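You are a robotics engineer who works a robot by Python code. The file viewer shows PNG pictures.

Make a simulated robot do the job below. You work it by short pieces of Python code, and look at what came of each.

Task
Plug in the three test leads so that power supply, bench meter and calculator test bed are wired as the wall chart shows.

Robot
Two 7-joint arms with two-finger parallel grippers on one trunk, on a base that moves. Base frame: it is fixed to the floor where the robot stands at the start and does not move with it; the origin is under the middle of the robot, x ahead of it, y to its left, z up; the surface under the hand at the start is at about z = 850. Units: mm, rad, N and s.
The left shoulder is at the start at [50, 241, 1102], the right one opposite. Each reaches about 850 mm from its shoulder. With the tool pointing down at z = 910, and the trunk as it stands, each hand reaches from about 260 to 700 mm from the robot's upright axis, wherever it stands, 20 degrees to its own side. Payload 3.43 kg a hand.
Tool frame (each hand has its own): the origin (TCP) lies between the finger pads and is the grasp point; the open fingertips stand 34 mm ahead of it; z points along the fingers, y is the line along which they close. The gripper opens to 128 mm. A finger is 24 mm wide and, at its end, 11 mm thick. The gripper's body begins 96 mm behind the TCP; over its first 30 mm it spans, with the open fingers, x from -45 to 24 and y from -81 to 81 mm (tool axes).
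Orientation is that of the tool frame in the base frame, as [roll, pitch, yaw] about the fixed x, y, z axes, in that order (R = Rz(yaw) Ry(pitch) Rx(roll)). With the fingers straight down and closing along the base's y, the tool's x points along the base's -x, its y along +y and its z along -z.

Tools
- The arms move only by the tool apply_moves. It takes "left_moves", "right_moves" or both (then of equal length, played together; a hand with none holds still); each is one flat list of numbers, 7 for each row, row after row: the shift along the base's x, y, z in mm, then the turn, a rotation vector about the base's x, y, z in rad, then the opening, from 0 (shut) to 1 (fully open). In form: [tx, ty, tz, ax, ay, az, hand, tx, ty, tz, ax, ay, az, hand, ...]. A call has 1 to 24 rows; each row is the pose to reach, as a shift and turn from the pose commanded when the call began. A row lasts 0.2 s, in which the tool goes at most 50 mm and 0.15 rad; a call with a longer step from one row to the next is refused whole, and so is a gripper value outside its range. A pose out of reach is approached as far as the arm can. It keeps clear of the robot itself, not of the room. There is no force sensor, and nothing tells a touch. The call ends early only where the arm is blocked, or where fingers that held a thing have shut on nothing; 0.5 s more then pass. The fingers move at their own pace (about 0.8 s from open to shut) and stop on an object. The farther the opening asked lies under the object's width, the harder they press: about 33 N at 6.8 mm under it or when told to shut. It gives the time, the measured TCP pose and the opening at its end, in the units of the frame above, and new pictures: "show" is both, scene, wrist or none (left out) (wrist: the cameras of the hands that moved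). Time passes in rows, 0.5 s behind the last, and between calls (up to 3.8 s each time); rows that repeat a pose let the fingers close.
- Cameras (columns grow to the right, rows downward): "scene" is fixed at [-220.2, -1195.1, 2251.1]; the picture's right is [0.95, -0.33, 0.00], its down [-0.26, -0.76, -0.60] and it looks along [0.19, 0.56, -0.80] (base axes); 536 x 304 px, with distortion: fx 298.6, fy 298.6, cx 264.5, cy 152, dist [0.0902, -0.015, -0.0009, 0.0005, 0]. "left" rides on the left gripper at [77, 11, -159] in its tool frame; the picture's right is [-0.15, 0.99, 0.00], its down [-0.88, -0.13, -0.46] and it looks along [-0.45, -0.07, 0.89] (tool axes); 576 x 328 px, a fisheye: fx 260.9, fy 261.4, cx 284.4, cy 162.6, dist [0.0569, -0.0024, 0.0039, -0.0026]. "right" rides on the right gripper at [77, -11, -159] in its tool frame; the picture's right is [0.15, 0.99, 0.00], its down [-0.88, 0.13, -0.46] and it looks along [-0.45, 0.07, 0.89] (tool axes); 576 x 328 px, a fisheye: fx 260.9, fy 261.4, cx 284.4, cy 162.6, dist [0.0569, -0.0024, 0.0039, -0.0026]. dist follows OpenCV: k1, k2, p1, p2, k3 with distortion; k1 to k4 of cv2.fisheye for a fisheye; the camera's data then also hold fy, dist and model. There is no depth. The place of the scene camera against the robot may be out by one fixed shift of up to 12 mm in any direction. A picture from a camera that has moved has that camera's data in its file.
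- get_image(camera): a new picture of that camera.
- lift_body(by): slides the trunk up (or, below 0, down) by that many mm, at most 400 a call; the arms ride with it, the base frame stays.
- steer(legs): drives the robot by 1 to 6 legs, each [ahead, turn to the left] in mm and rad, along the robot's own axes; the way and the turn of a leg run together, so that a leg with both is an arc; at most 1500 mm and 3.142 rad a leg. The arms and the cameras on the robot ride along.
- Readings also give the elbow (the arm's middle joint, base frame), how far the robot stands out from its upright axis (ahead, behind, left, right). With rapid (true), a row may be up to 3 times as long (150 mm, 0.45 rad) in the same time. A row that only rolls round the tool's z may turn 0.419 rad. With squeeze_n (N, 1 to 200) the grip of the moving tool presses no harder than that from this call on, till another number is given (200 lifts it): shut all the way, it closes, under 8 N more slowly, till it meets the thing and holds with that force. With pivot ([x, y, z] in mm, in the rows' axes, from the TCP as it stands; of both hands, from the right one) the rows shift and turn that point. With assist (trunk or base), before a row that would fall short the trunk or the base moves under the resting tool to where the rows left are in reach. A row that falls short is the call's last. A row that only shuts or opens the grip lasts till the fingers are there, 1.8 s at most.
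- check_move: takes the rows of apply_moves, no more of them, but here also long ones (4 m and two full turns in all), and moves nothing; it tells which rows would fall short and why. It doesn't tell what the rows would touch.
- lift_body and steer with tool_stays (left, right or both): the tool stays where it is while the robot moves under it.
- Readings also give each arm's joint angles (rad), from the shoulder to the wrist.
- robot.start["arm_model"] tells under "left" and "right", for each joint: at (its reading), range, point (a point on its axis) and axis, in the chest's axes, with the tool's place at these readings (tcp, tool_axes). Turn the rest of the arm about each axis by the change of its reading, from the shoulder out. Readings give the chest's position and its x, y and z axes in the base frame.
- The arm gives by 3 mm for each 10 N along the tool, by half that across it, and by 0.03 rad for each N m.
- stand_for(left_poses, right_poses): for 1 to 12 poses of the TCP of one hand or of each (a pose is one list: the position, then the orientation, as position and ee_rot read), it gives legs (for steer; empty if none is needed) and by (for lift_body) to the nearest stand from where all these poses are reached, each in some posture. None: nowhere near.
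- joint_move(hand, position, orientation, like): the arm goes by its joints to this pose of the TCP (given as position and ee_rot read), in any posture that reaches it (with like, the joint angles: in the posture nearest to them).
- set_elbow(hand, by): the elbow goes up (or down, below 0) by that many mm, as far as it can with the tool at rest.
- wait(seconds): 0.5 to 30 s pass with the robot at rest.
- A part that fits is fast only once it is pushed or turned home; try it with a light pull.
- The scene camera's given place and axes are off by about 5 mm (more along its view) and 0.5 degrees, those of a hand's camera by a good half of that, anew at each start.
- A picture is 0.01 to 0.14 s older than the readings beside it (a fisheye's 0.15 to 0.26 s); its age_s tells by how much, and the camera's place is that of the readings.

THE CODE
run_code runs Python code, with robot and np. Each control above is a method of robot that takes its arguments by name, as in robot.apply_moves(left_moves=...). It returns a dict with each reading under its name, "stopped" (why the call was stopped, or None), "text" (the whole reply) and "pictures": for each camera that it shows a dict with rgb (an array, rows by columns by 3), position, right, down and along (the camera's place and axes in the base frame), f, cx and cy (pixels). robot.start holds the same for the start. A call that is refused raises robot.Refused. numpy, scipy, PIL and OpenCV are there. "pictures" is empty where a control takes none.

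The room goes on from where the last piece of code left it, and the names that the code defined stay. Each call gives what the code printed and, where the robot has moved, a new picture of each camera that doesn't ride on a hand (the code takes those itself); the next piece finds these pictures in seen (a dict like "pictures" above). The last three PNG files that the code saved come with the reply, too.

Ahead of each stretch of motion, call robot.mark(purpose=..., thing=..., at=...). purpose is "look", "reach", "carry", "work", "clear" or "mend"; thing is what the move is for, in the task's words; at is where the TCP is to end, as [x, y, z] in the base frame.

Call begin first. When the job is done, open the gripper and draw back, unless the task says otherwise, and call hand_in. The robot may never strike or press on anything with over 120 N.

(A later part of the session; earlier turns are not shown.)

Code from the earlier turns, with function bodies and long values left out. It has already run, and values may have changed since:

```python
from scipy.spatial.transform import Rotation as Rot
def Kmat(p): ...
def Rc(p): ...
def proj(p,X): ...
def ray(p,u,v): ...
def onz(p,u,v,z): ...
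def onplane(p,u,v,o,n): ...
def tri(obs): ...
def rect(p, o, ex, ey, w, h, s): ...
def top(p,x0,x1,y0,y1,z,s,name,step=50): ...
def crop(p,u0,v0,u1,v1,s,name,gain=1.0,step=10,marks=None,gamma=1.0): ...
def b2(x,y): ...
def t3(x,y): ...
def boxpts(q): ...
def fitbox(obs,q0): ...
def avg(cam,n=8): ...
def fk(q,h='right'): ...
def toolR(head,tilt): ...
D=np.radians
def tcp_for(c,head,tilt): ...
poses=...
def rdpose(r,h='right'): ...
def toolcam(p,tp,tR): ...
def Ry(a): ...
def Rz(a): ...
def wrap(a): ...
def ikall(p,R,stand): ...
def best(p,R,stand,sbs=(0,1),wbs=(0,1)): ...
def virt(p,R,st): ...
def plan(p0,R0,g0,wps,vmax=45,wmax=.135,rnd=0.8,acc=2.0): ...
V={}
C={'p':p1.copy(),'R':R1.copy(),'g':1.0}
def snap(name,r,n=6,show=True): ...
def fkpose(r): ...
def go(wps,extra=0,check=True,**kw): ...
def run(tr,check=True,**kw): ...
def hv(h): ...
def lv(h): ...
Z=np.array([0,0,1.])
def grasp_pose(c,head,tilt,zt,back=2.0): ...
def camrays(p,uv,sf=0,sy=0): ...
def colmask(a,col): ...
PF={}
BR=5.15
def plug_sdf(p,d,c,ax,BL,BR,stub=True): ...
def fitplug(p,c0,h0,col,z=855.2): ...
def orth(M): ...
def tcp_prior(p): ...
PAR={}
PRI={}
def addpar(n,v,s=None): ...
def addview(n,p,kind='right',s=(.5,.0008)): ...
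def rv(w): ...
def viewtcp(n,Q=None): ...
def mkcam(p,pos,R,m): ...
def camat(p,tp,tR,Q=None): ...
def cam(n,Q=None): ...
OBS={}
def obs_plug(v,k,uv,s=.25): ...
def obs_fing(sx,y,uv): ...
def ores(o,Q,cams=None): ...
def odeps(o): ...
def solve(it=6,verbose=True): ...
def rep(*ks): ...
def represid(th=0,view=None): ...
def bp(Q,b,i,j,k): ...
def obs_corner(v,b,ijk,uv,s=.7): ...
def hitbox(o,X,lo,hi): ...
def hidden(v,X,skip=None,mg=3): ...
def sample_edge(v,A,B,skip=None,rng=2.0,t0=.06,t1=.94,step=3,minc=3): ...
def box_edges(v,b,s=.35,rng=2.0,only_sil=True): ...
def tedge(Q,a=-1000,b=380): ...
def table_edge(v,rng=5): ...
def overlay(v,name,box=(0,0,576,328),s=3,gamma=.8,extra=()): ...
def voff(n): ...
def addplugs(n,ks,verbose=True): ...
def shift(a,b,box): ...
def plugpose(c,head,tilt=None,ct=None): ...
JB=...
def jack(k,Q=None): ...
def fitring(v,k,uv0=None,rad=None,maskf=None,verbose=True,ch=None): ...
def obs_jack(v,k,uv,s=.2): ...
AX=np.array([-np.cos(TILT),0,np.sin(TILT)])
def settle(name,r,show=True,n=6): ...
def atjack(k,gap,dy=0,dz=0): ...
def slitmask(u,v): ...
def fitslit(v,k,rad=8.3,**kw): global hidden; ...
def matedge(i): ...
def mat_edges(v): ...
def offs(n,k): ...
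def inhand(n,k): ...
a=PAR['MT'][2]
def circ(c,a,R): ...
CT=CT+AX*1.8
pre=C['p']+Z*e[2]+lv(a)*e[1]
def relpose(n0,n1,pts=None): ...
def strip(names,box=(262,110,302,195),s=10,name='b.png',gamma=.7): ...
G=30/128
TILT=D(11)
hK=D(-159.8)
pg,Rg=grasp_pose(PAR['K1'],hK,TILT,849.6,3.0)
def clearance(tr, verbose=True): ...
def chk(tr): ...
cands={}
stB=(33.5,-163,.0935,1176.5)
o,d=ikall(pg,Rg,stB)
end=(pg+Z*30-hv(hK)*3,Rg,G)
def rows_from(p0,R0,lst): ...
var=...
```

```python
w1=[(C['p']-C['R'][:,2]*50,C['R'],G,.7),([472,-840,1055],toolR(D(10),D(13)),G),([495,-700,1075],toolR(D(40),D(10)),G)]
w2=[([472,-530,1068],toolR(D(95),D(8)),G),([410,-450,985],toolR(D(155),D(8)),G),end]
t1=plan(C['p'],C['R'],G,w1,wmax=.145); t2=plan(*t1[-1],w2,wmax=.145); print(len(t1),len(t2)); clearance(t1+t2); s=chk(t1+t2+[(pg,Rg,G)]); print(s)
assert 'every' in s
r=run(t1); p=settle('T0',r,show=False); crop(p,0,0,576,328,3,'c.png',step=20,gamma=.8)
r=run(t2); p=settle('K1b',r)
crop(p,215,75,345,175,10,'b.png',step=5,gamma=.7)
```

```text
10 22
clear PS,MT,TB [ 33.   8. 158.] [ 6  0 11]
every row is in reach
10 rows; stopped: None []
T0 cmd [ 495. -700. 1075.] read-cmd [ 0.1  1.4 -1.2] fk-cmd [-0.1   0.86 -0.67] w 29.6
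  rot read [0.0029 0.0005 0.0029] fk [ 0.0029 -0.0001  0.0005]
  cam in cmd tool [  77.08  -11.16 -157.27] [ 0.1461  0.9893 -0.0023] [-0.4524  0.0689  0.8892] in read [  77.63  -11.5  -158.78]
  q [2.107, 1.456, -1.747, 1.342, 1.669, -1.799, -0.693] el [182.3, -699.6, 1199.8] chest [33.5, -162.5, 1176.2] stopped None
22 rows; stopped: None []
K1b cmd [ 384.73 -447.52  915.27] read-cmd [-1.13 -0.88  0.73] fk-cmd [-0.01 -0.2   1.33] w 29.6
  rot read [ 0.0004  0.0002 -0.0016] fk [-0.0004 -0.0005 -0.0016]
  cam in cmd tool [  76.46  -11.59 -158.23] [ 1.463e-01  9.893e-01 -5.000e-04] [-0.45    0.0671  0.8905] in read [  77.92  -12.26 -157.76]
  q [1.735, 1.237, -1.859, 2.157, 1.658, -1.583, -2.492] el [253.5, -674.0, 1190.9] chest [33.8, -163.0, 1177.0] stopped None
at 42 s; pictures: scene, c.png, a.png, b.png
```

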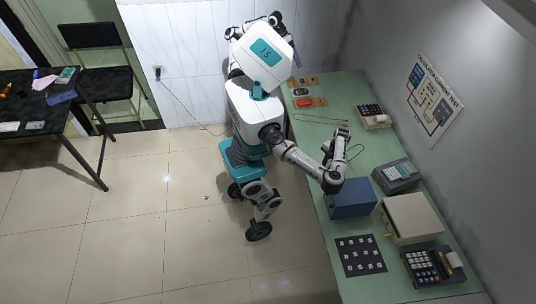

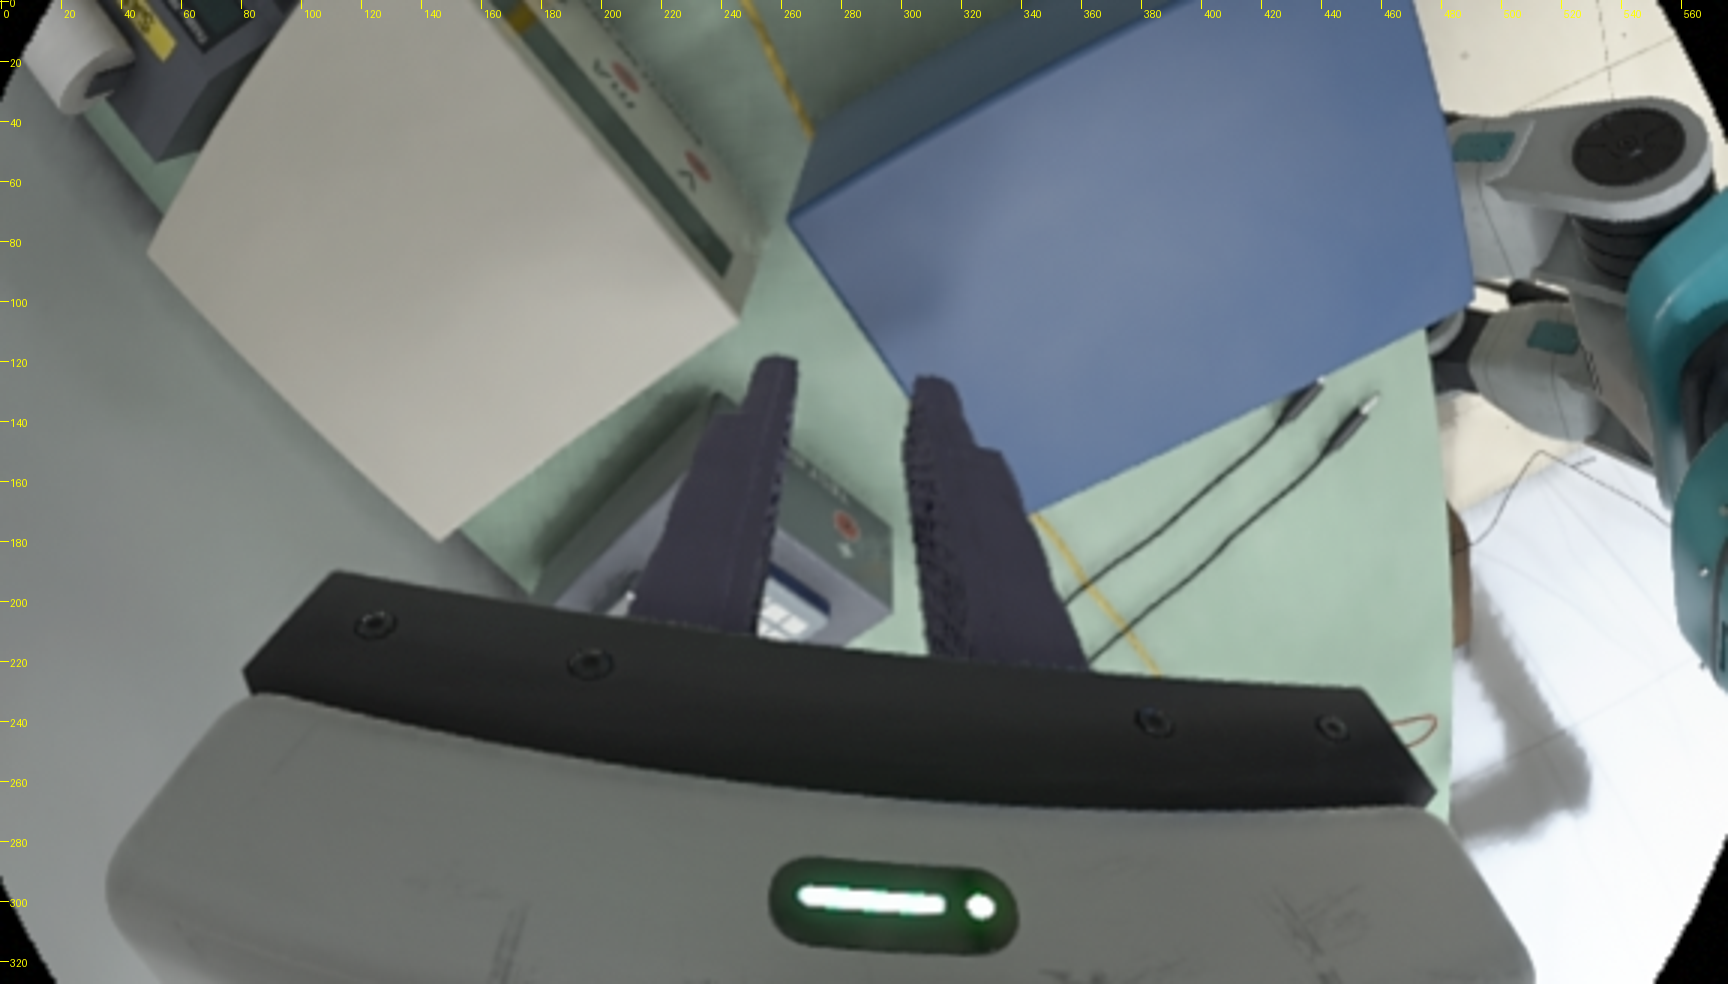

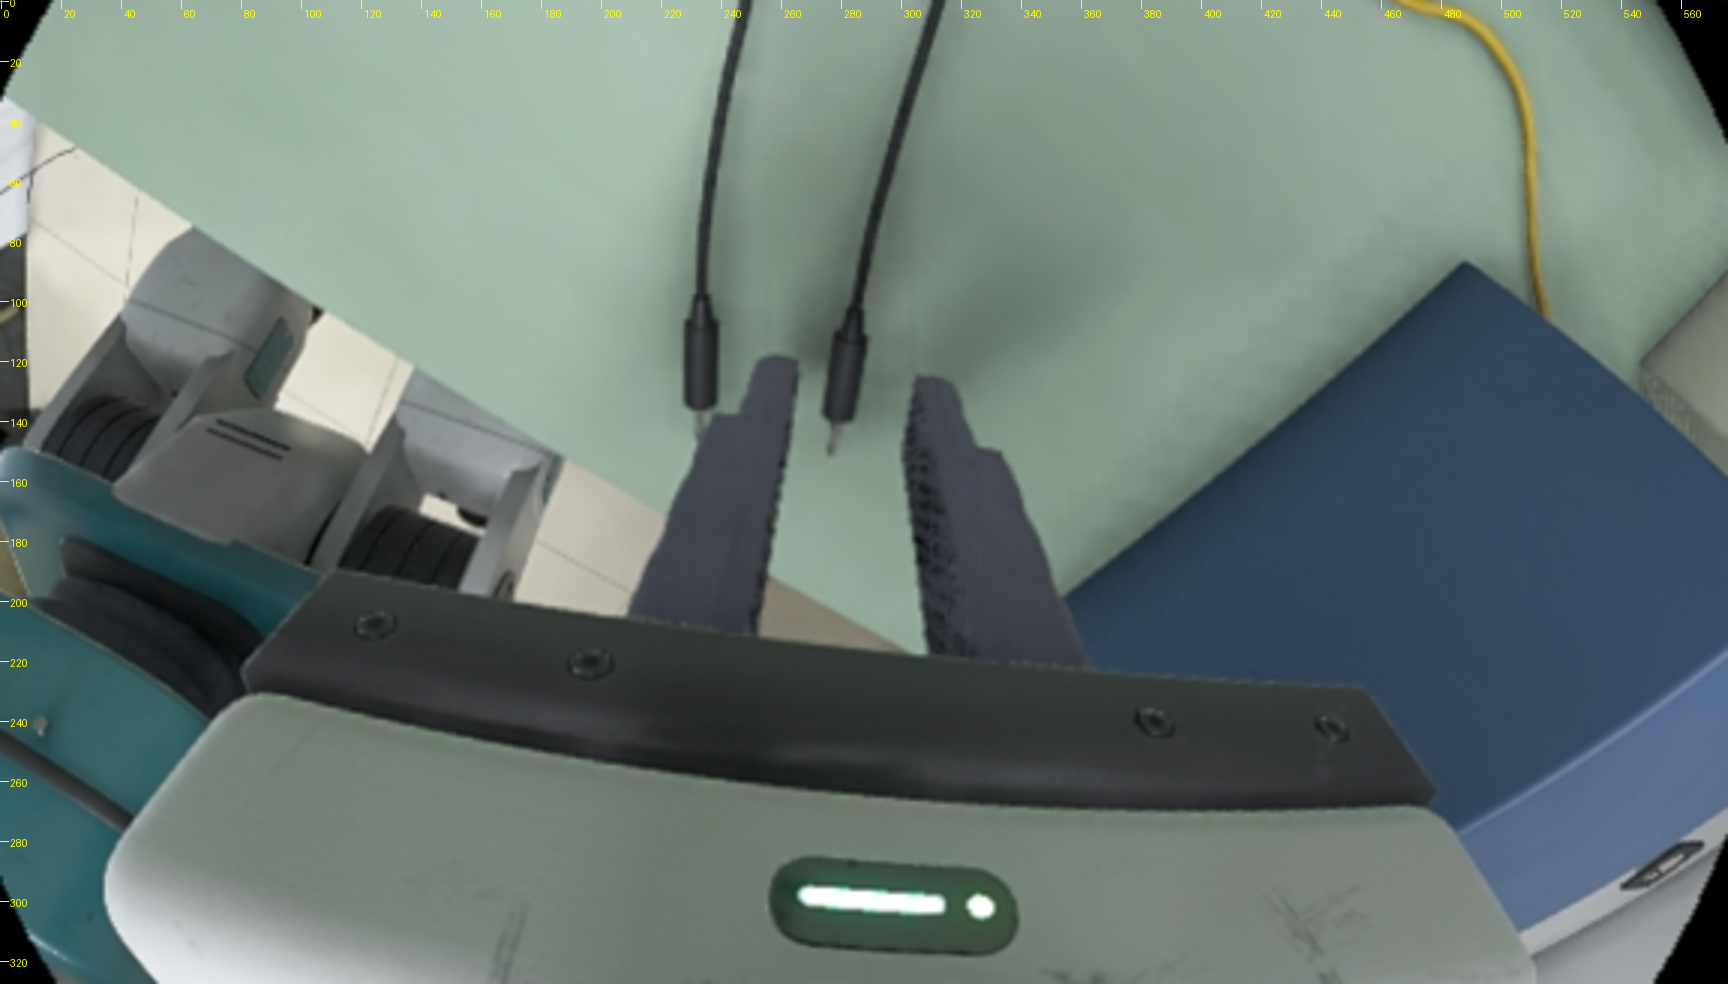

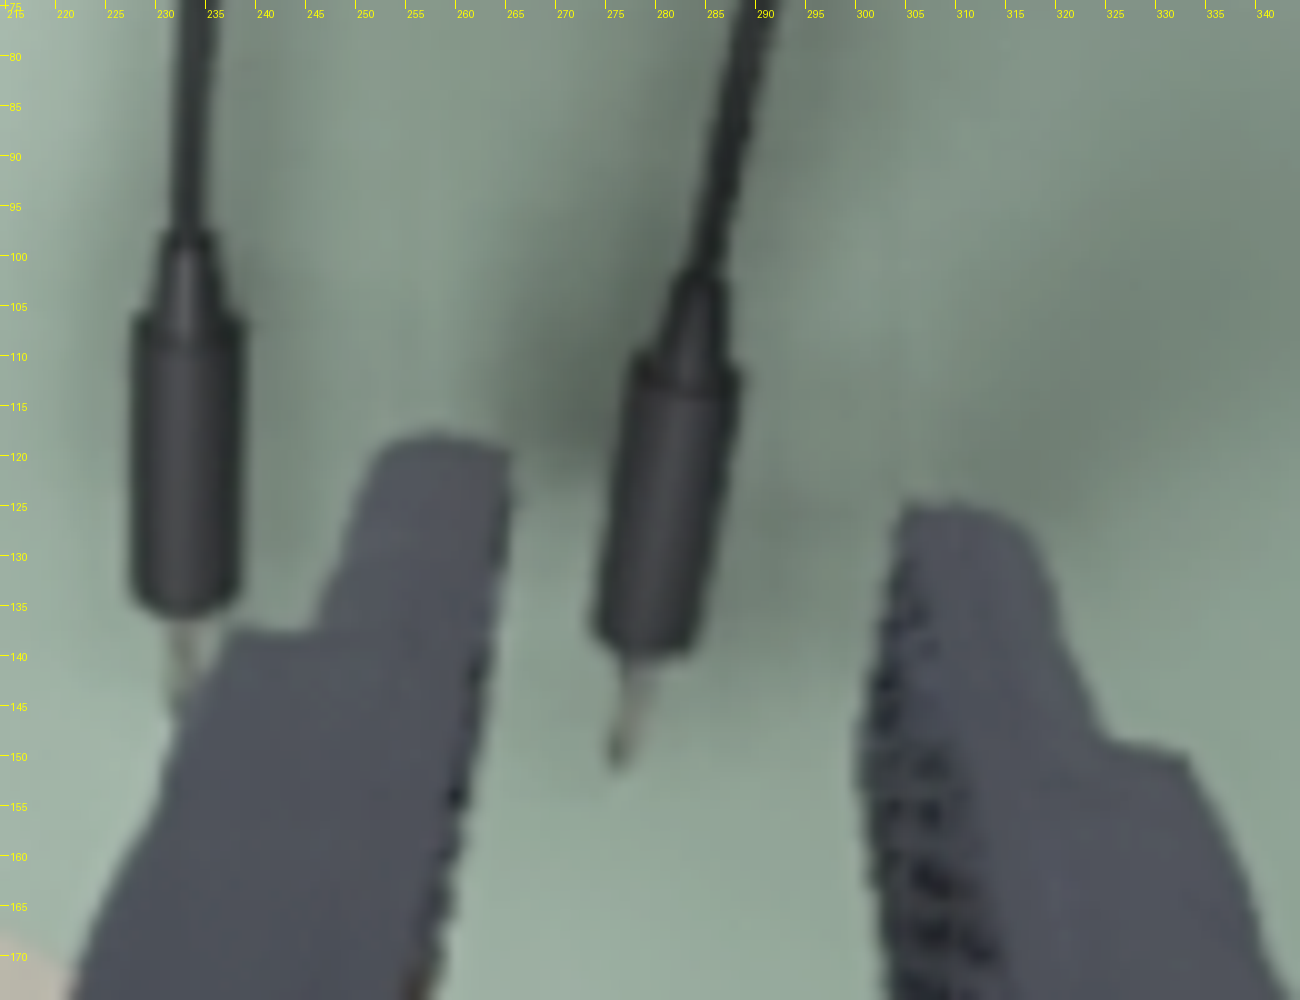

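```python
addview('T0',V['T0']); addview('K1b',V['K1b'])
addplugs('K1b',['K1','K2']); addplugs('T0',['K2'])
for k in ['mA','Vj','B+']: obs_jack('T0',k,fitring('T0',k),.25)
def clean():
    for k in [k for k in OBS if k[1]=='MT' and len(k)==4 and k[2][2]==0 and k[3][2]==0]: OBS.pop(k)
for it in range(2):
    print([box_edges('T0',b) for b in ['PS','MT','TB']],box_edges('K1b','PS'),table_edge('K1b',3),table_edge('T0',3)); clean(); solve(2)
rep('right','zt','jMT','jTB','TB','PS','K1','vT0','vK1b'); represid(.3,'T0'); represid(.2,'K1b'); print(voff('K1b'),inhand('Y2d','Y2'),{k:np.round(jack(k),2) for k in JB})
def pick(name,view,k,head,tilt,back=2.5,ztc=849.6):
    c=onz(cam(view),*PF[view,k]['uv'],PAR['zt'][0]+BR)-voff(view)*[1,1,0]
    pg,Rg=grasp_pose(c,head,tilt,ztc,back); print('grasp',np.round(pg,2))
    r=go([(pg+Z*8,Rg,C['g']),(pg,Rg,C['g'],.4)],vmax=25)
    p=settle(name+'c',r,show=False); p['contact']=True
    r=run([(C['p'],C['R'],0.0)])
    p=snap(name+'d',r,show=False); p['contact']=True
    strip([name+'c',name+'d'],(255,100,315,180),12,'b.png')
assert np.linalg.norm(PAR['K1']-[373.4,-452])<4
pick('K1','K1b','K1',PF['K1b','K1']['h'],TILT,3.5)
```

```text
K1b K1 [ 371.13 -450.77  853.09] -160.1 [281.06 125.15] 0.4
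K1b K2 [ 354.24 -410.54  853.09] -158.0 [233.41 120.85] 0.36
T0 K2 [ 355.76 -411.35  853.09] -157.4 [448.43 141.95] 0.34
T0 mA uv [208.32  25.17] X [ 528.23 -811.88  879.83] R 8.4 rms 0.19 n 94
T0 Vj uv [232.3   54.81] X [ 534.42 -762.49  879.78] R 8.38 rms 0.2 n 84
T0 B+ uv [281.64 174.83] X [ 619.95 -571.03  881.54] R 8.85 rms 0.09 n 81
[4, 5, 2] 2 True True
[4, 5, 1] 2 False True
right [-1.294, 1.632, -3.47, -1.342, 1.09, -1.733, 0.371, 0.514] +- [0.5, 0.25, 0.65, 1.27, 1.08, 1.05, 1.33, 1.0]
zt [847.694] +- [0.78]
jMT [0.233, 49.949, 33.655, 1.192] +- [0.16, 0.09, 0.52, 0.29]
jTB [0.2, 59.993, 33.572, 0.784] +- [0.39, 0.14, 0.68, 0.39]
TB [622.436, -601.245, 0.062, 139.1, 194.676, 73.44, 0.886] +- [0.54, 0.4, 0.0, 0.48, 1.63, 0.72, 0.74]
PS [305.024, -637.052, -0.165, 137.904, 198.22, 148.942, 0.885] +- [0.38, 0.34, 0.0, 0.27, 0.33, 0.47, 0.47]
K1 [372.236, -451.425] +- [0.4, 0.39]
vT0 [-0.19, -0.271, 0.699, 0.042, -0.092, -0.294] +- [0.27, 0.31, 0.3, 0.72, 0.71, 0.64]
vK1b [0.206, -0.288, -0.261, 0.265, -0.085, 0.05] +- [0.42, 0.38, 0.37, 0.77, 0.79, 0.75]
('T0', 'K2') [0.31 0.05]
('T0', 'MT', (0, 1, 0), (0, 1, 1)) [0.74 0.44 0.16]
('K1b', 'K1') [ 0.69 -0.21]
('K1b', 'edge') [0.04 0.18 0.28]
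[-0.09189884 -0.54041941  0.46035021] [-2.37032261e+00  2.04381579e-02  3.53008532e+01] {'COM': array([ 521.47, -862.16,  881.35]), 'mA': array([ 527.63, -812.6 ,  881.35]), 'Vj': array([ 533.8 , -763.03,  881.35]), 'B+': array([ 619.79, -571.15,  881.27]), 'B-': array([ 623.49, -631.03,  881.27]), 'P+': array([ 311.44, -595.54,  881.69]), 'GND': array([ 304.53, -636.97,  881.69]), 'P-': array([ 297.63, -678.4 ,  881.69])}
grasp [ 381.22 -447.03  885.27]
4 rows; stopped: None []
K1c cmd [ 381.22 -447.03  885.27] read-cmd [-0.52  1.23  0.83] fk-cmd [ 0.42  0.01 -0.25] w 29.6
  rot read [0.0004 0.0001 0.0032] fk [0.0002 0.     0.0026]
  cam in cmd tool [  78.23  -12.31 -158.17] [1.502e-01 9.887e-01 7.000e-04] [-0.4498  0.0678  0.8905] in read [  78.5   -10.69 -157.37]
  q [1.691, 1.227, -1.922, 2.155, 1.592, -1.501, -2.484] el [253.7, -672.2, 1187.7] chest [34.6, -162.9, 1176.5] stopped None
1 rows; stopped: None []
K1d cmd [ 381.22 -447.03  885.27] read-cmd [-0.52  1.23  0.83] fk-cmd [ 0.39  0.04 -0.42] w 9.5
  rot read [0.0004 0.0001 0.0032] fk [0.0003 0.0001 0.0026]
  cam in cmd tool [  78.2   -12.22 -158.16] [1.501e-01 9.887e-01 8.000e-04] [-0.4497  0.0675  0.8906] in read [  78.46  -10.6  -157.36]
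  q [1.691, 1.227, -1.922, 2.155, 1.592, -1.501, -2.484] el [253.7, -672.2, 1187.7] chest [34.6, -162.9, 1176.4] stopped None
at 44 s; pictures: scene, b.png
```

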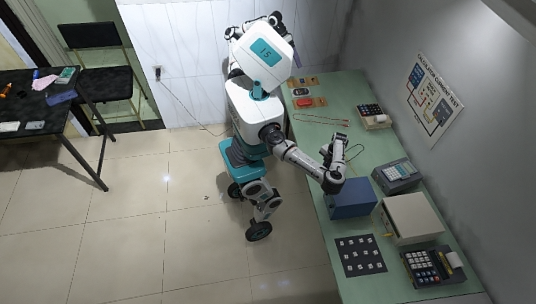

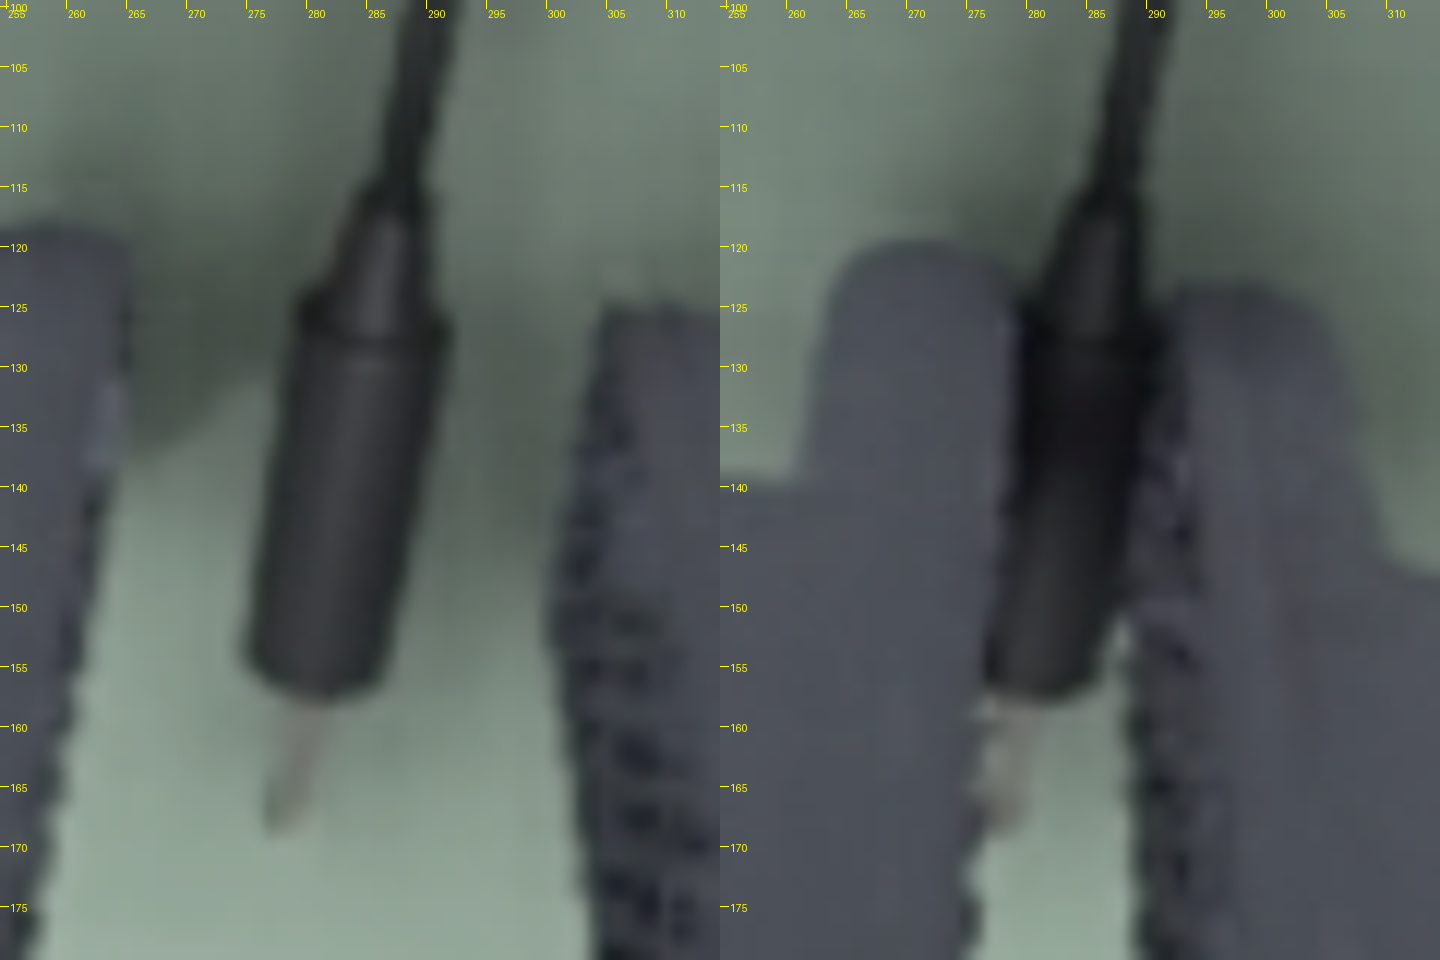

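```python
addview('K1c',V['K1c']); addplugs('K1c',['K1']); print(box_edges('K1c','PS'),table_edge('K1c',3)); solve(2); print(voff('K1c')); represid(.2,'K1c')
from scipy.optimize import brentq
def set_inhand(n,k,vfront,tilt):
    global CT,AX
    AX=np.array([-np.cos(tilt),0,np.sin(tilt)]); UP=np.array([-np.sin(tilt),0,-np.cos(tilt)]); c0=inhand(n,k); c=c0*[1,0,1]
    s=brentq(lambda s:proj(cam('tool'),c+AX*(13+s)+UP*BR)[1]-vfront,-8,8); CT=c+AX*s; print('in hand',np.round(c0,2),'->',np.round(CT,2),'axis above finger corner',round((CT-[12,0,34])@UP,2))
set_inhand('Y2d','Y2',156.8,D(15)); [offs(n,'COM') for n in ['M2','M3','M4']]
set_inhand('K1c','K1',158.2,TILT)
robot.mark(purpose='carry',thing='black test lead, first plug, to the test bed minus jack',at=[float(x) for x in atjack('B-',5)[0]])
w1=[plugpose([385,-447,915],D(185))+(0,),plugpose([480,-470,965],D(100))+(0,)]
w2=[plugpose([560,-530,965],D(40))+(0,),atjack('B-',16,25,70)+(0,),atjack('B-',12,0,10)+(0,.7),atjack('B-',6)+(0,.35)]
tr=plan(C['p'],C['R'],0,w1+w2,wmax=.147,vmax=42); print(len(tr)); clearance(tr); s=chk(tr); print(s)
assert 'every' in s
n1=len(tr)//2
t1=plan(C['p'],C['R'],0,w1,wmax=.147); t2=plan(*t1[-1],w2,wmax=.147,vmax=42); cl=clearance(t1+t2); assert cl.min()>15
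r=run(t1); assert r['stopped'] is None
r=run(t2)
p=settle('T1',r)
crop(p,255,125,360,195,14,'b.png',step=5,gamma=.7)
LB2=avg('left',3); crop(LB2,20,0,320,170,5,'c.png',step=20,gamma=.8)
```

```text
K1c K1 [ 373.28 -450.07  852.84] -159.9 [283.39 139.88] 0.51
2 False
[-0.08877658  0.32111804  0.48920425]
('K1c', 'K1') [0.12 0.29]
in hand [-2.67 -0.08 35.58] -> [-4.61  0.   36.1 ] axis above finger corner 2.27
M2 COM jack [ 521.7  -862.11  881.27] gap,dy,dz [4.16 0.33 0.16] voff [-0.49  0.17  0.23]
M3 COM jack [ 521.7  -862.11  881.27] gap,dy,dz [-3.81  0.46  0.77] voff [-1.42  0.25  0.15]
M4 COM jack [ 521.7  -862.11  881.27] gap,dy,dz [-14.99   0.43   0.76] voff [-3.16  0.29  0.26]
in hand [-3.3   0.99 34.37] -> [-4.87  0.   34.68] axis above finger corner 2.55
29
clear PS,MT,TB [24. 45. 27.] [28 28 28]
every row is in reach
clear PS,MT,TB [24. 45. 27.] [30 30 30]
14 rows; stopped: None []
17 rows; stopped: None []
T1 cmd [ 579.39 -633.63  914.24] read-cmd [ 0.11  0.93 -1.04] fk-cmd [-0.51 -0.45 -1.09] w 9.5
  rot read [-0.0046  0.0007  0.0018] fk [-0.0053  0.0042 -0.0003]
  cam in cmd tool [  76.05  -10.53 -156.65] [0.1494 0.9888 0.0038] [-0.4486  0.0644  0.8914] in read [  76.2   -11.89 -157.58]
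  q [1.782, 1.271, -1.95, 1.405, 1.628, -1.222, 0.155] el [240.6, -673.6, 1192.4] chest [33.5, -162.7, 1176.7] stopped None
at 51 s; pictures: scene, a.png, b.png, c.png
```

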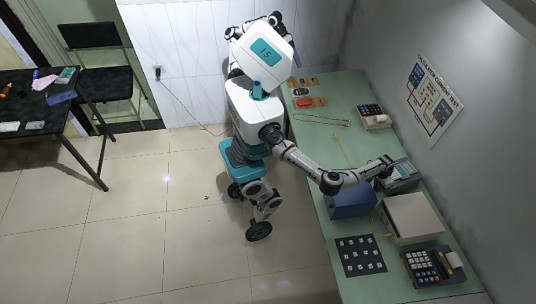

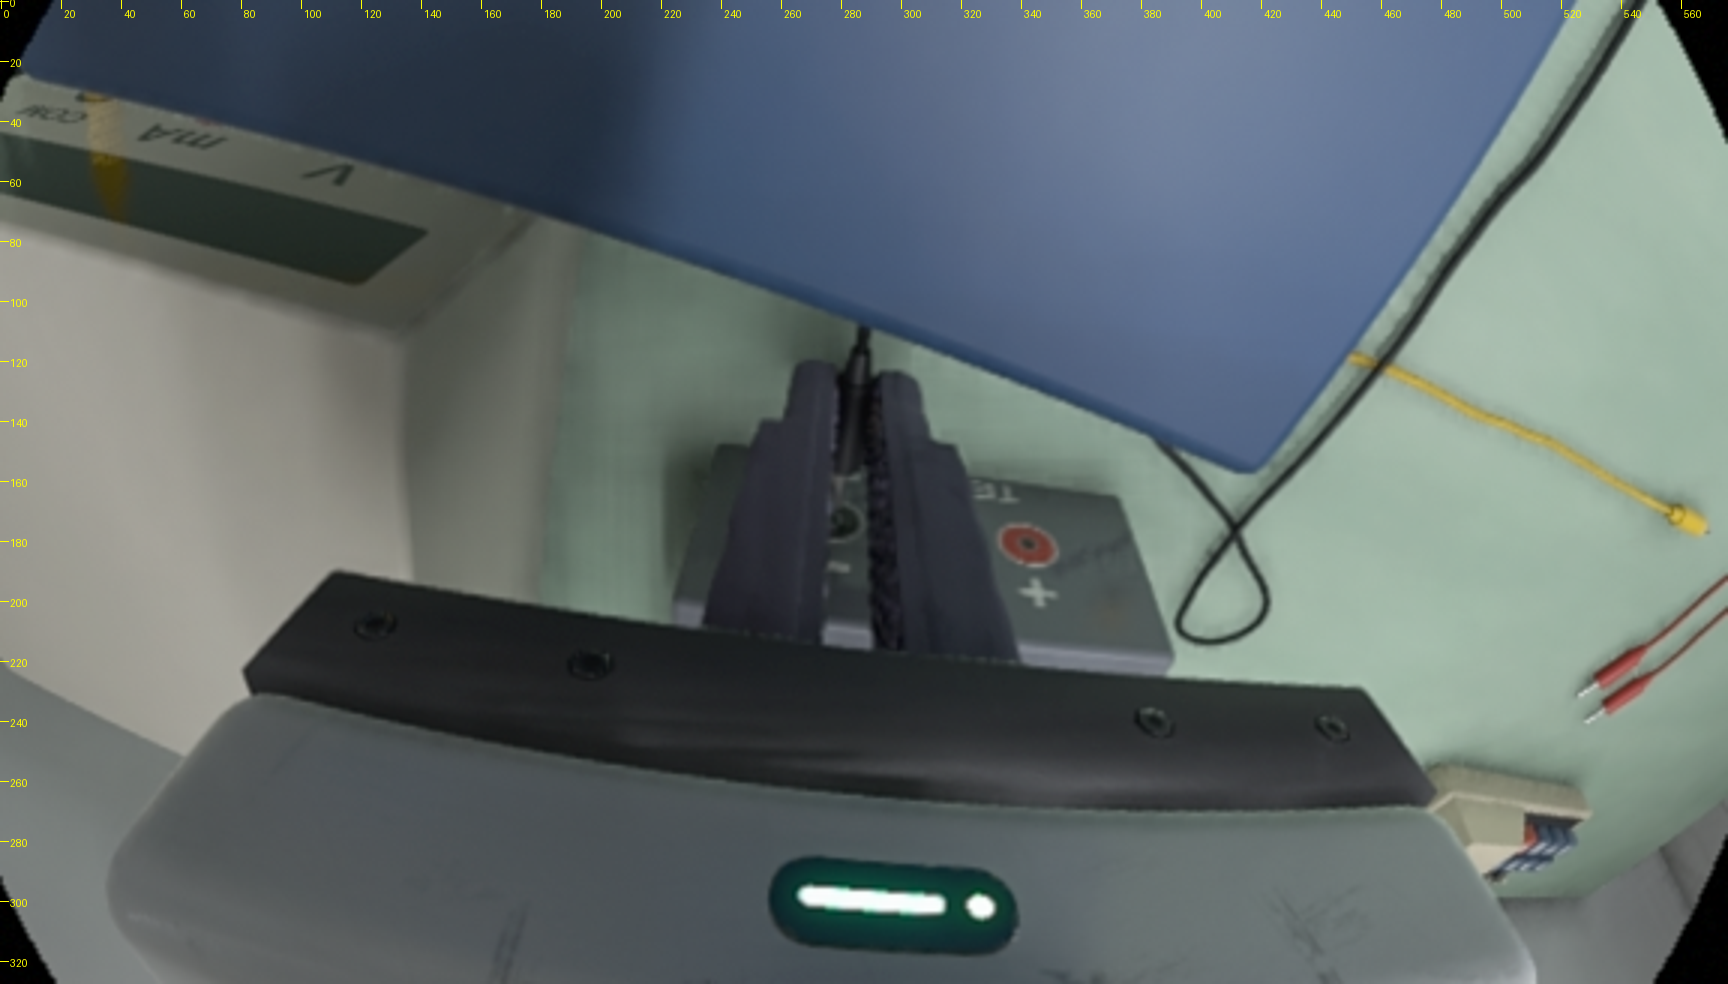

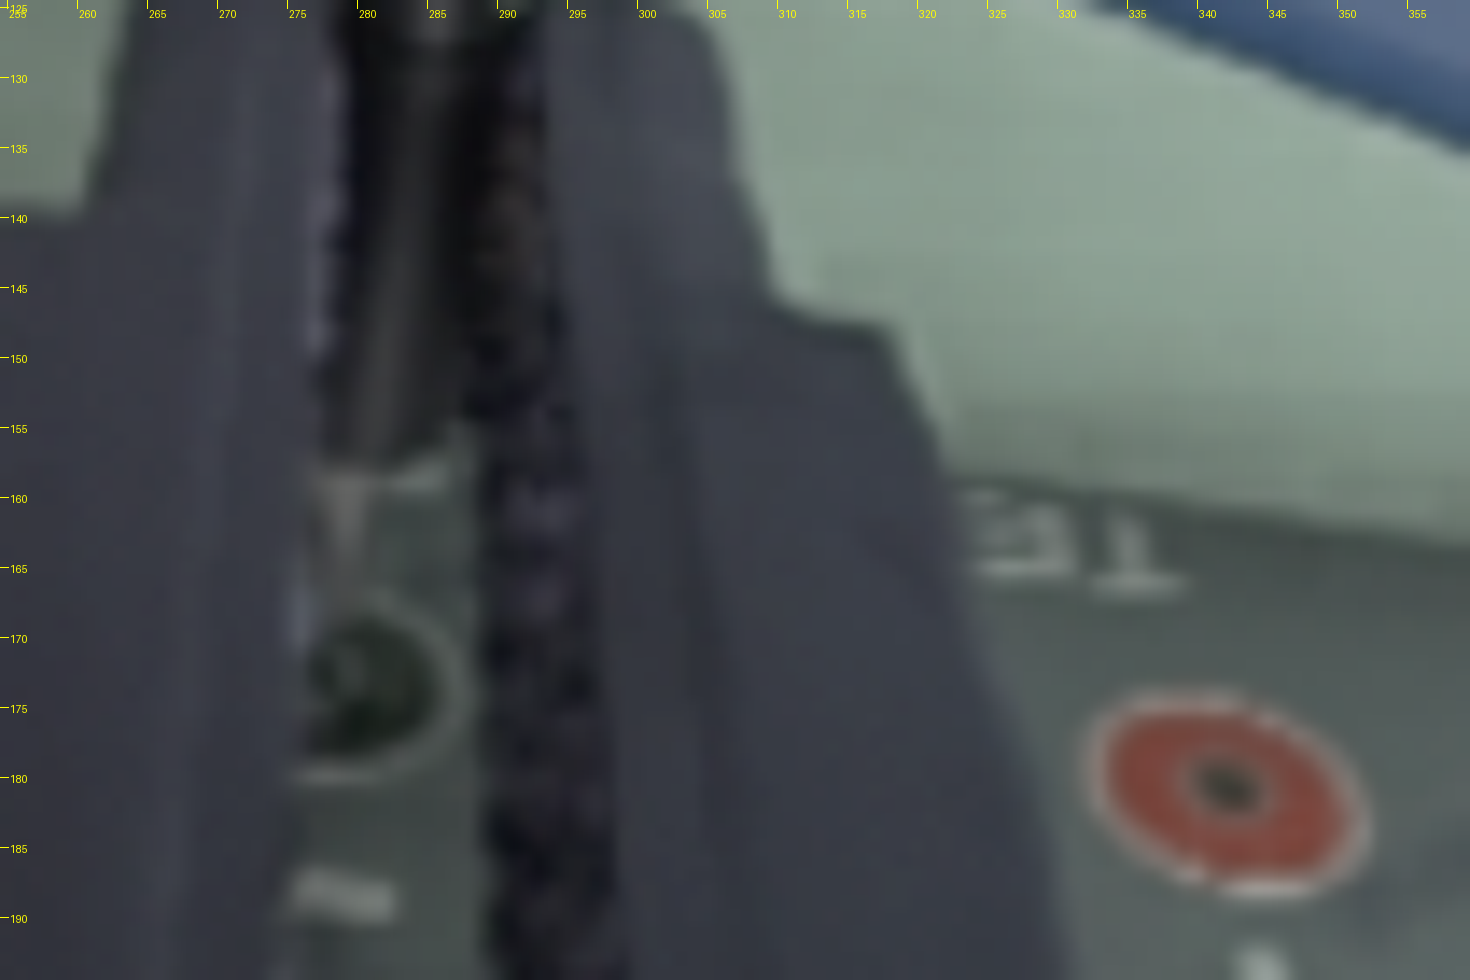

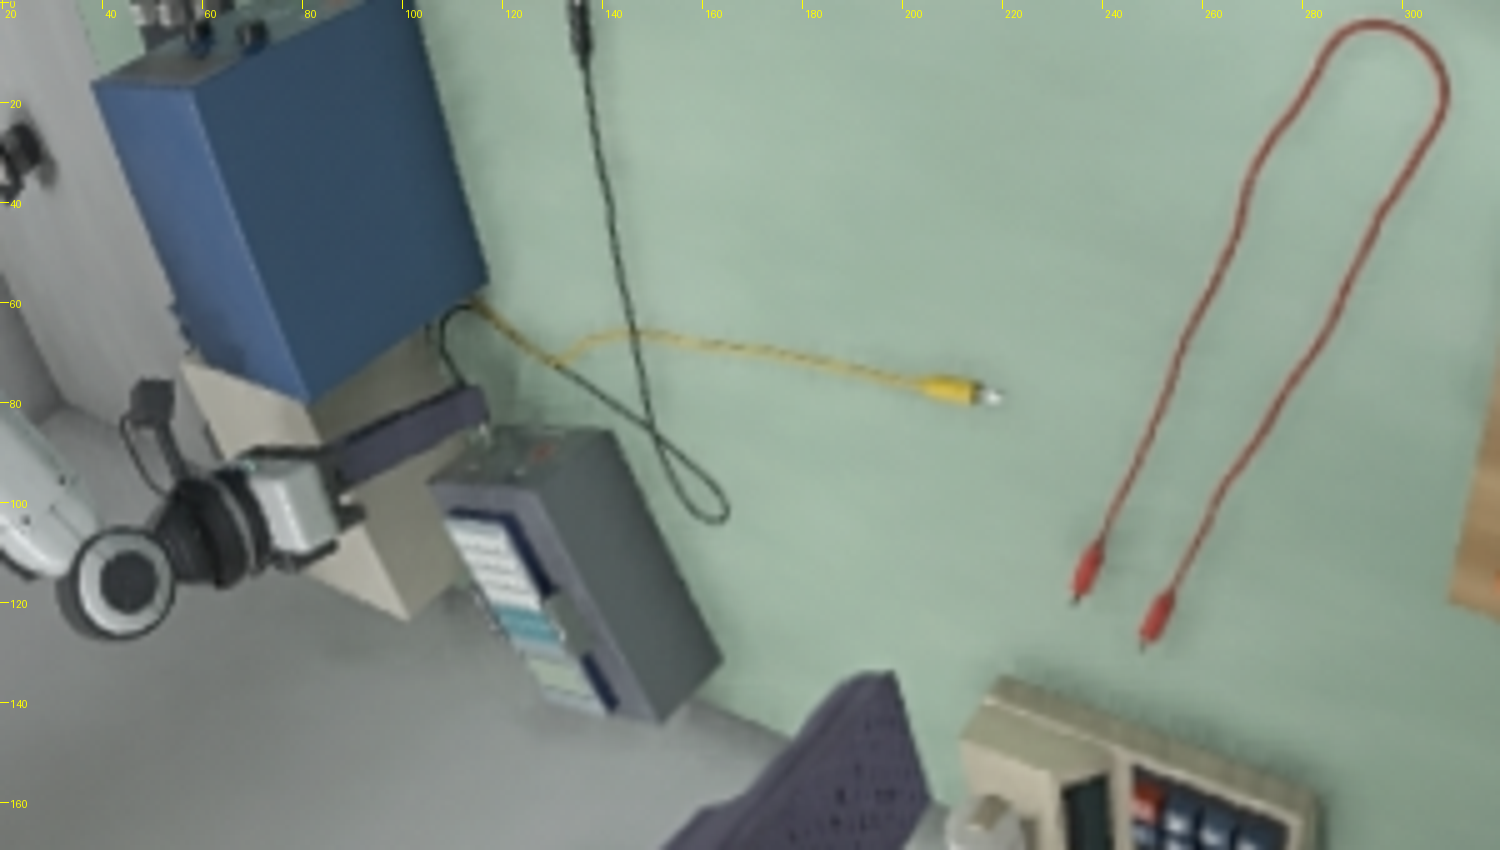

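```python
addview('T1',V['T1'],s=(.6,.001))
def slitmask(u,v): return (u>277.3-(v-165)*.05)&(u<287.9)&~((u<282)&(v<170))&(v>161)
obs_jack('T1','B+',fitring('T1','B+',ch='l'),.15); fitring('T1','B+',ch='c'); obs_jack('T1','B-',fitslit('T1','B-',rad=8.0),.2)
solve(2); print(box_edges('T1','TB')); addplugs('T1',['R1','R2']); solve(2)
rep('zt','jTB','TB','vT1'); represid(.15,'T1')
set_inhand('Y2d','Y2',156.8,D(15)); [offs(n,'COM') for n in ['M2','M4']]
set_inhand('K1c','K1',158.2,TILT); e=offs('T1','B-')
```

```text
T1 B+ uv [341.85 181.02] X [ 620.01 -571.16  880.22] R 8.47 rms 0.38 n 160
T1 B+ uv [342.3  181.06] X [ 619.98 -570.72  880.2 ] R 8.52 rms 0.12 n 167
T1 B- uv [277.16 172.95] X [ 623.69 -630.52  880.69] R 8.3 rms 0.31 n 156
2
T1 R1 [ 681.09 -130.43  852.41] -30.6 [540.41 231.31] 0.43
T1 R2 [ 660.46 -168.1   852.41] -28.3 [538.23 222.63] 0.35
zt [847.311] +- [0.74]
jTB [0.586, 59.915, 33.109, 0.664] +- [0.3, 0.13, 0.56, 0.38]
TB [623.057, -601.229, 0.064, 139.254, 194.675, 73.41, 0.456] +- [0.47, 0.35, 0.0, 0.46, 1.63, 0.66, 0.61]
vT1 [-0.058, 0.064, 0.658, 0.551, -0.136, -0.454] +- [0.38, 0.34, 0.41, 0.85, 0.99, 0.85]
('T1', 'B-') [-0.2  -0.13]
('T1', 'R1') [-0.04  0.24]
in hand [-2.64 -0.25 35.68] -> [-4.61  0.   36.21] axis above finger corner 2.17
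M2 COM jack [ 521.65 -862.18  881.15] gap,dy,dz [4.08 0.32 0.26] voff [-0.49  0.12  0.11]
M4 COM jack [ 521.65 -862.18  881.15] gap,dy,dz [-15.07   0.42   0.87] voff [-3.15  0.24  0.14]
in hand [-3.19  0.94 34.51] -> [-4.91  0.   34.85] axis above finger corner 2.39
T1 B- jack [ 624.27 -630.58  880.42] gap,dy,dz [ 6.68  0.1  -0.43] voff [-0.08  0.27  0.  ]
at 51 s; pictures: none, as the robot has not moved
```

```python
def depth_of(n,k,nb,ch=None):
    V[n]['contact']=True; addview(n,V[n],s=(1.2,.001)); PRI['v'+n][1][2]=.4
    uv=fitring(n,nb,verbose=False,ch=ch); c=cam(n); tp,tR=viewtcp(n); a=PAR[JB[k][0]][2]
    pc=tp+tR@(CT+AX*20); X=onz(c,*uv,pc[2]+.7)
    del PAR['v'+n],PRI['v'+n]
    return -((X-pc)@hv(a)-7)
def insert(name,view,k,nb,e,ref=(.3,.5),ch=None):
    global pre,a,seat
    a=PAR[JB[k][0]][2]; pre=C['p']+lv(a)*(e[1]-ref[0])+Z*(e[2]-ref[1]); seat=e[0]+15
    r=go([(pre+hv(a)*max(e[0]-3.5,1),C['R'],0),(pre+hv(a)*(e[0]+5),C['R'],0)],vmax=4,acc=1)
    settle(name+'i',r,show=False); d=depth_of(name+'i',k,nb,ch); sh=shift(V[view],V[name+'i'],(280,118,291,134))[0]
    print('depth',round(d,2),'plug shift',sh)
    if d<2.2 or abs(sh[1])>.8 or r['stopped']:
        strip([view,name+'i']); return False
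    r=go([(pre+hv(a)*(seat+2.7),C['R'],0)],vmax=4,acc=1)
    settle(name+'h',r,show=False); print('depth',round(depth_of(name+'h',k,nb,ch),2),'plug shift',shift(V[view],V[name+'h'],(280,118,291,134))[0])
    strip([view,name+'i',name+'h']); return True
robot.mark(purpose='work',thing='black test lead plug into the test bed minus jack',at=[float(x) for x in C['p']+hv(.064)*22])
print(insert('T1','T1','B-','B+',e))
```

```text
4 rows; stopped: None []
T1i cmd [ 591.06 -633.08  913.31] read-cmd [-0.16  0.48  0.39] fk-cmd [-1.47 -0.03  0.19] w 9.5
  rot read [-0.0066  0.0026  0.0005] fk [-0.0041  0.0051 -0.0008]
  cam in cmd tool [  76.77  -11.1  -158.76] [0.1475 0.9891 0.0037] [-0.4475  0.0634  0.892 ] in read [  77.21  -12.46 -158.04]
  q [1.766, 1.232, -1.941, 1.351, 1.646, -1.22, 0.138] el [253.2, -671.4, 1195.9] chest [33.0, -162.7, 1176.7] stopped None
depth 4.6 plug shift [ 0.07 -0.07]
5 rows; stopped: None []
T1h cmd [ 603.73 -632.27  913.31] read-cmd [-3.33 -1.43 -0.31] fk-cmd [-2.96  0.35  0.2 ] w 9.5
  rot read [ 0.0002  0.006  -0.0012] fk [ 0.0001  0.0044 -0.0004]
  cam in cmd tool [  78.74  -11.89 -159.24] [ 0.1457  0.9894 -0.002 ] [-0.4467  0.0676  0.8922] in read [  76.26  -10.71 -158.44]
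  q [1.749, 1.194, -1.93, 1.293, 1.667, -1.218, 0.115] el [259.7, -664.8, 1193.1] chest [32.9, -162.2, 1176.1] stopped None
depth 14.81 plug shift [ 0.05 -0.02]
True
at 55 s; pictures: scene, b.png
```

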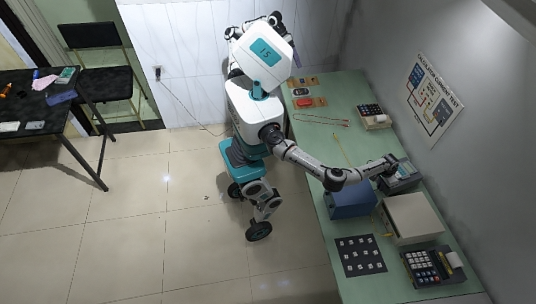

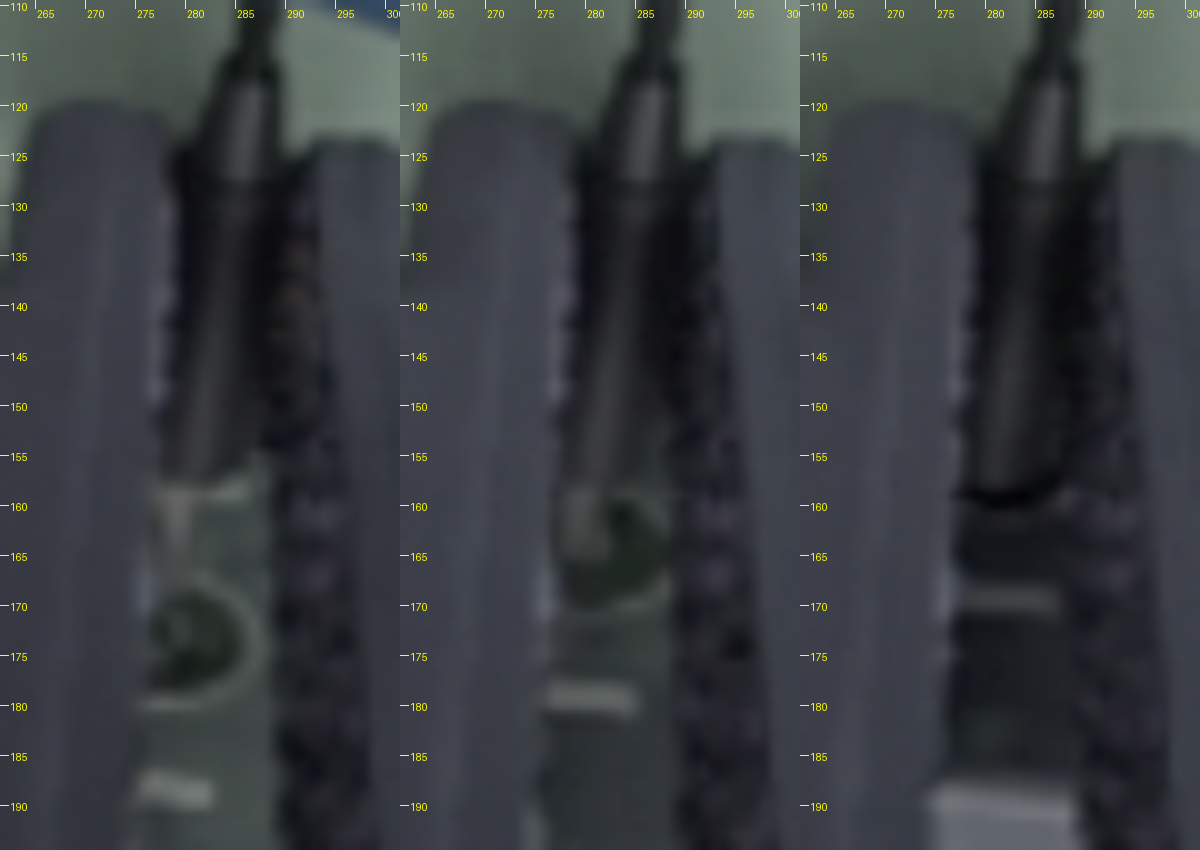

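```python
def tug_release(name,k,nb,thing,ch=None):
    r=run([(pre+hv(a)*(seat+.8),C['R'],0),(pre+hv(a)*(seat-.7),C['R'],0)])
    settle(name+'t',r,show=False); d0=depth_of(name+'h',k,nb,ch); d=depth_of(name+'t',k,nb,ch); sh=shift(V[name+'h'],V[name+'t'],(278,163,288,178))[0]
    print('depth',round(d0,2),'->',round(d,2),'panel shift',sh)
    if abs(sh[1])>.6: strip([name+'h',name+'t']); return False
    robot.mark(purpose='clear',thing=thing,at=[float(x) for x in C['p']-C['R'][:,2]*50])
    r=run([(pre+hv(a)*seat,C['R'],G)])
    snap(name+'o',r,4,show=False); strip([name+'t',name+'o'],(255,100,315,190),10,'b.png',.6); return True
print(tug_release('T1','B-','B+','black test lead plug in the test bed'))
def leftview():
    p=avg('left',4); m=PAR['left']; R0_=orth(Rc(p)); d=PAR['vLB']
    return mkcam(p,p['position']+d[:3]+R0_.T@m[:3],rv(m[3:6]+d[3:])@R0_,m)
Lc=leftview(); f=fitplug(Lc,onz(Lc,209.5,77,852.5),D(88),'y',852.5); print(f,np.degrees(f['h']))
top(Lc,280,780,-700,60,852,2,'a.png')
```

```text
2 rows; stopped: None []
T1t cmd [ 600.34 -632.49  913.31] read-cmd [-0.14 -1.21 -0.41] fk-cmd [-0.15  0.7  -0.65] w 9.5
  rot read [-0.0016  0.0009  0.0014] fk [-0.001   0.0026 -0.0005]
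  cam in cmd tool [  76.67  -10.91 -158.03] [0.1459 0.9892 0.0014] [-0.4493  0.065   0.891 ] in read [  76.56   -9.78 -158.3 ]
  q [1.749, 1.199, -1.93, 1.302, 1.662, -1.215, 0.12] el [262.1, -665.7, 1194.9] chest [33.4, -162.3, 1176.1] stopped None
depth 14.81 -> 14.91 panel shift [0.  0.1]
1 rows; stopped: None []
T1o cmd [ 601.04 -632.44  913.31] read-cmd [ 1.06 -0.36  0.89] fk-cmd [-0.43  1.26  0.51] w 29.5
  rot read [-0.0016  0.0009  0.0014] fk [-0.0009  0.0019 -0.0003]
  cam in cmd tool [  76.92  -11.46 -156.95] [ 1.454e-01  9.894e-01 -4.000e-04] [-0.4506  0.0667  0.8902] in read [  78.28  -11.1  -156.18]
  q [1.747, 1.197, -1.929, 1.3, 1.662, -1.213, 0.12] el [261.9, -665.7, 1193.5] chest [33.1, -162.1, 1177.9] stopped None
True
{'c': array([ 558.371504  , -225.73280283,  852.5       ]), 'h': np.float64(1.5429963079597628), 'uv': array([209.82690228,  77.08114081]), 'rms': np.float64(0.12755718943458608)} 88.40717625036264
at 56 s; pictures: scene, b.png, a.png
```

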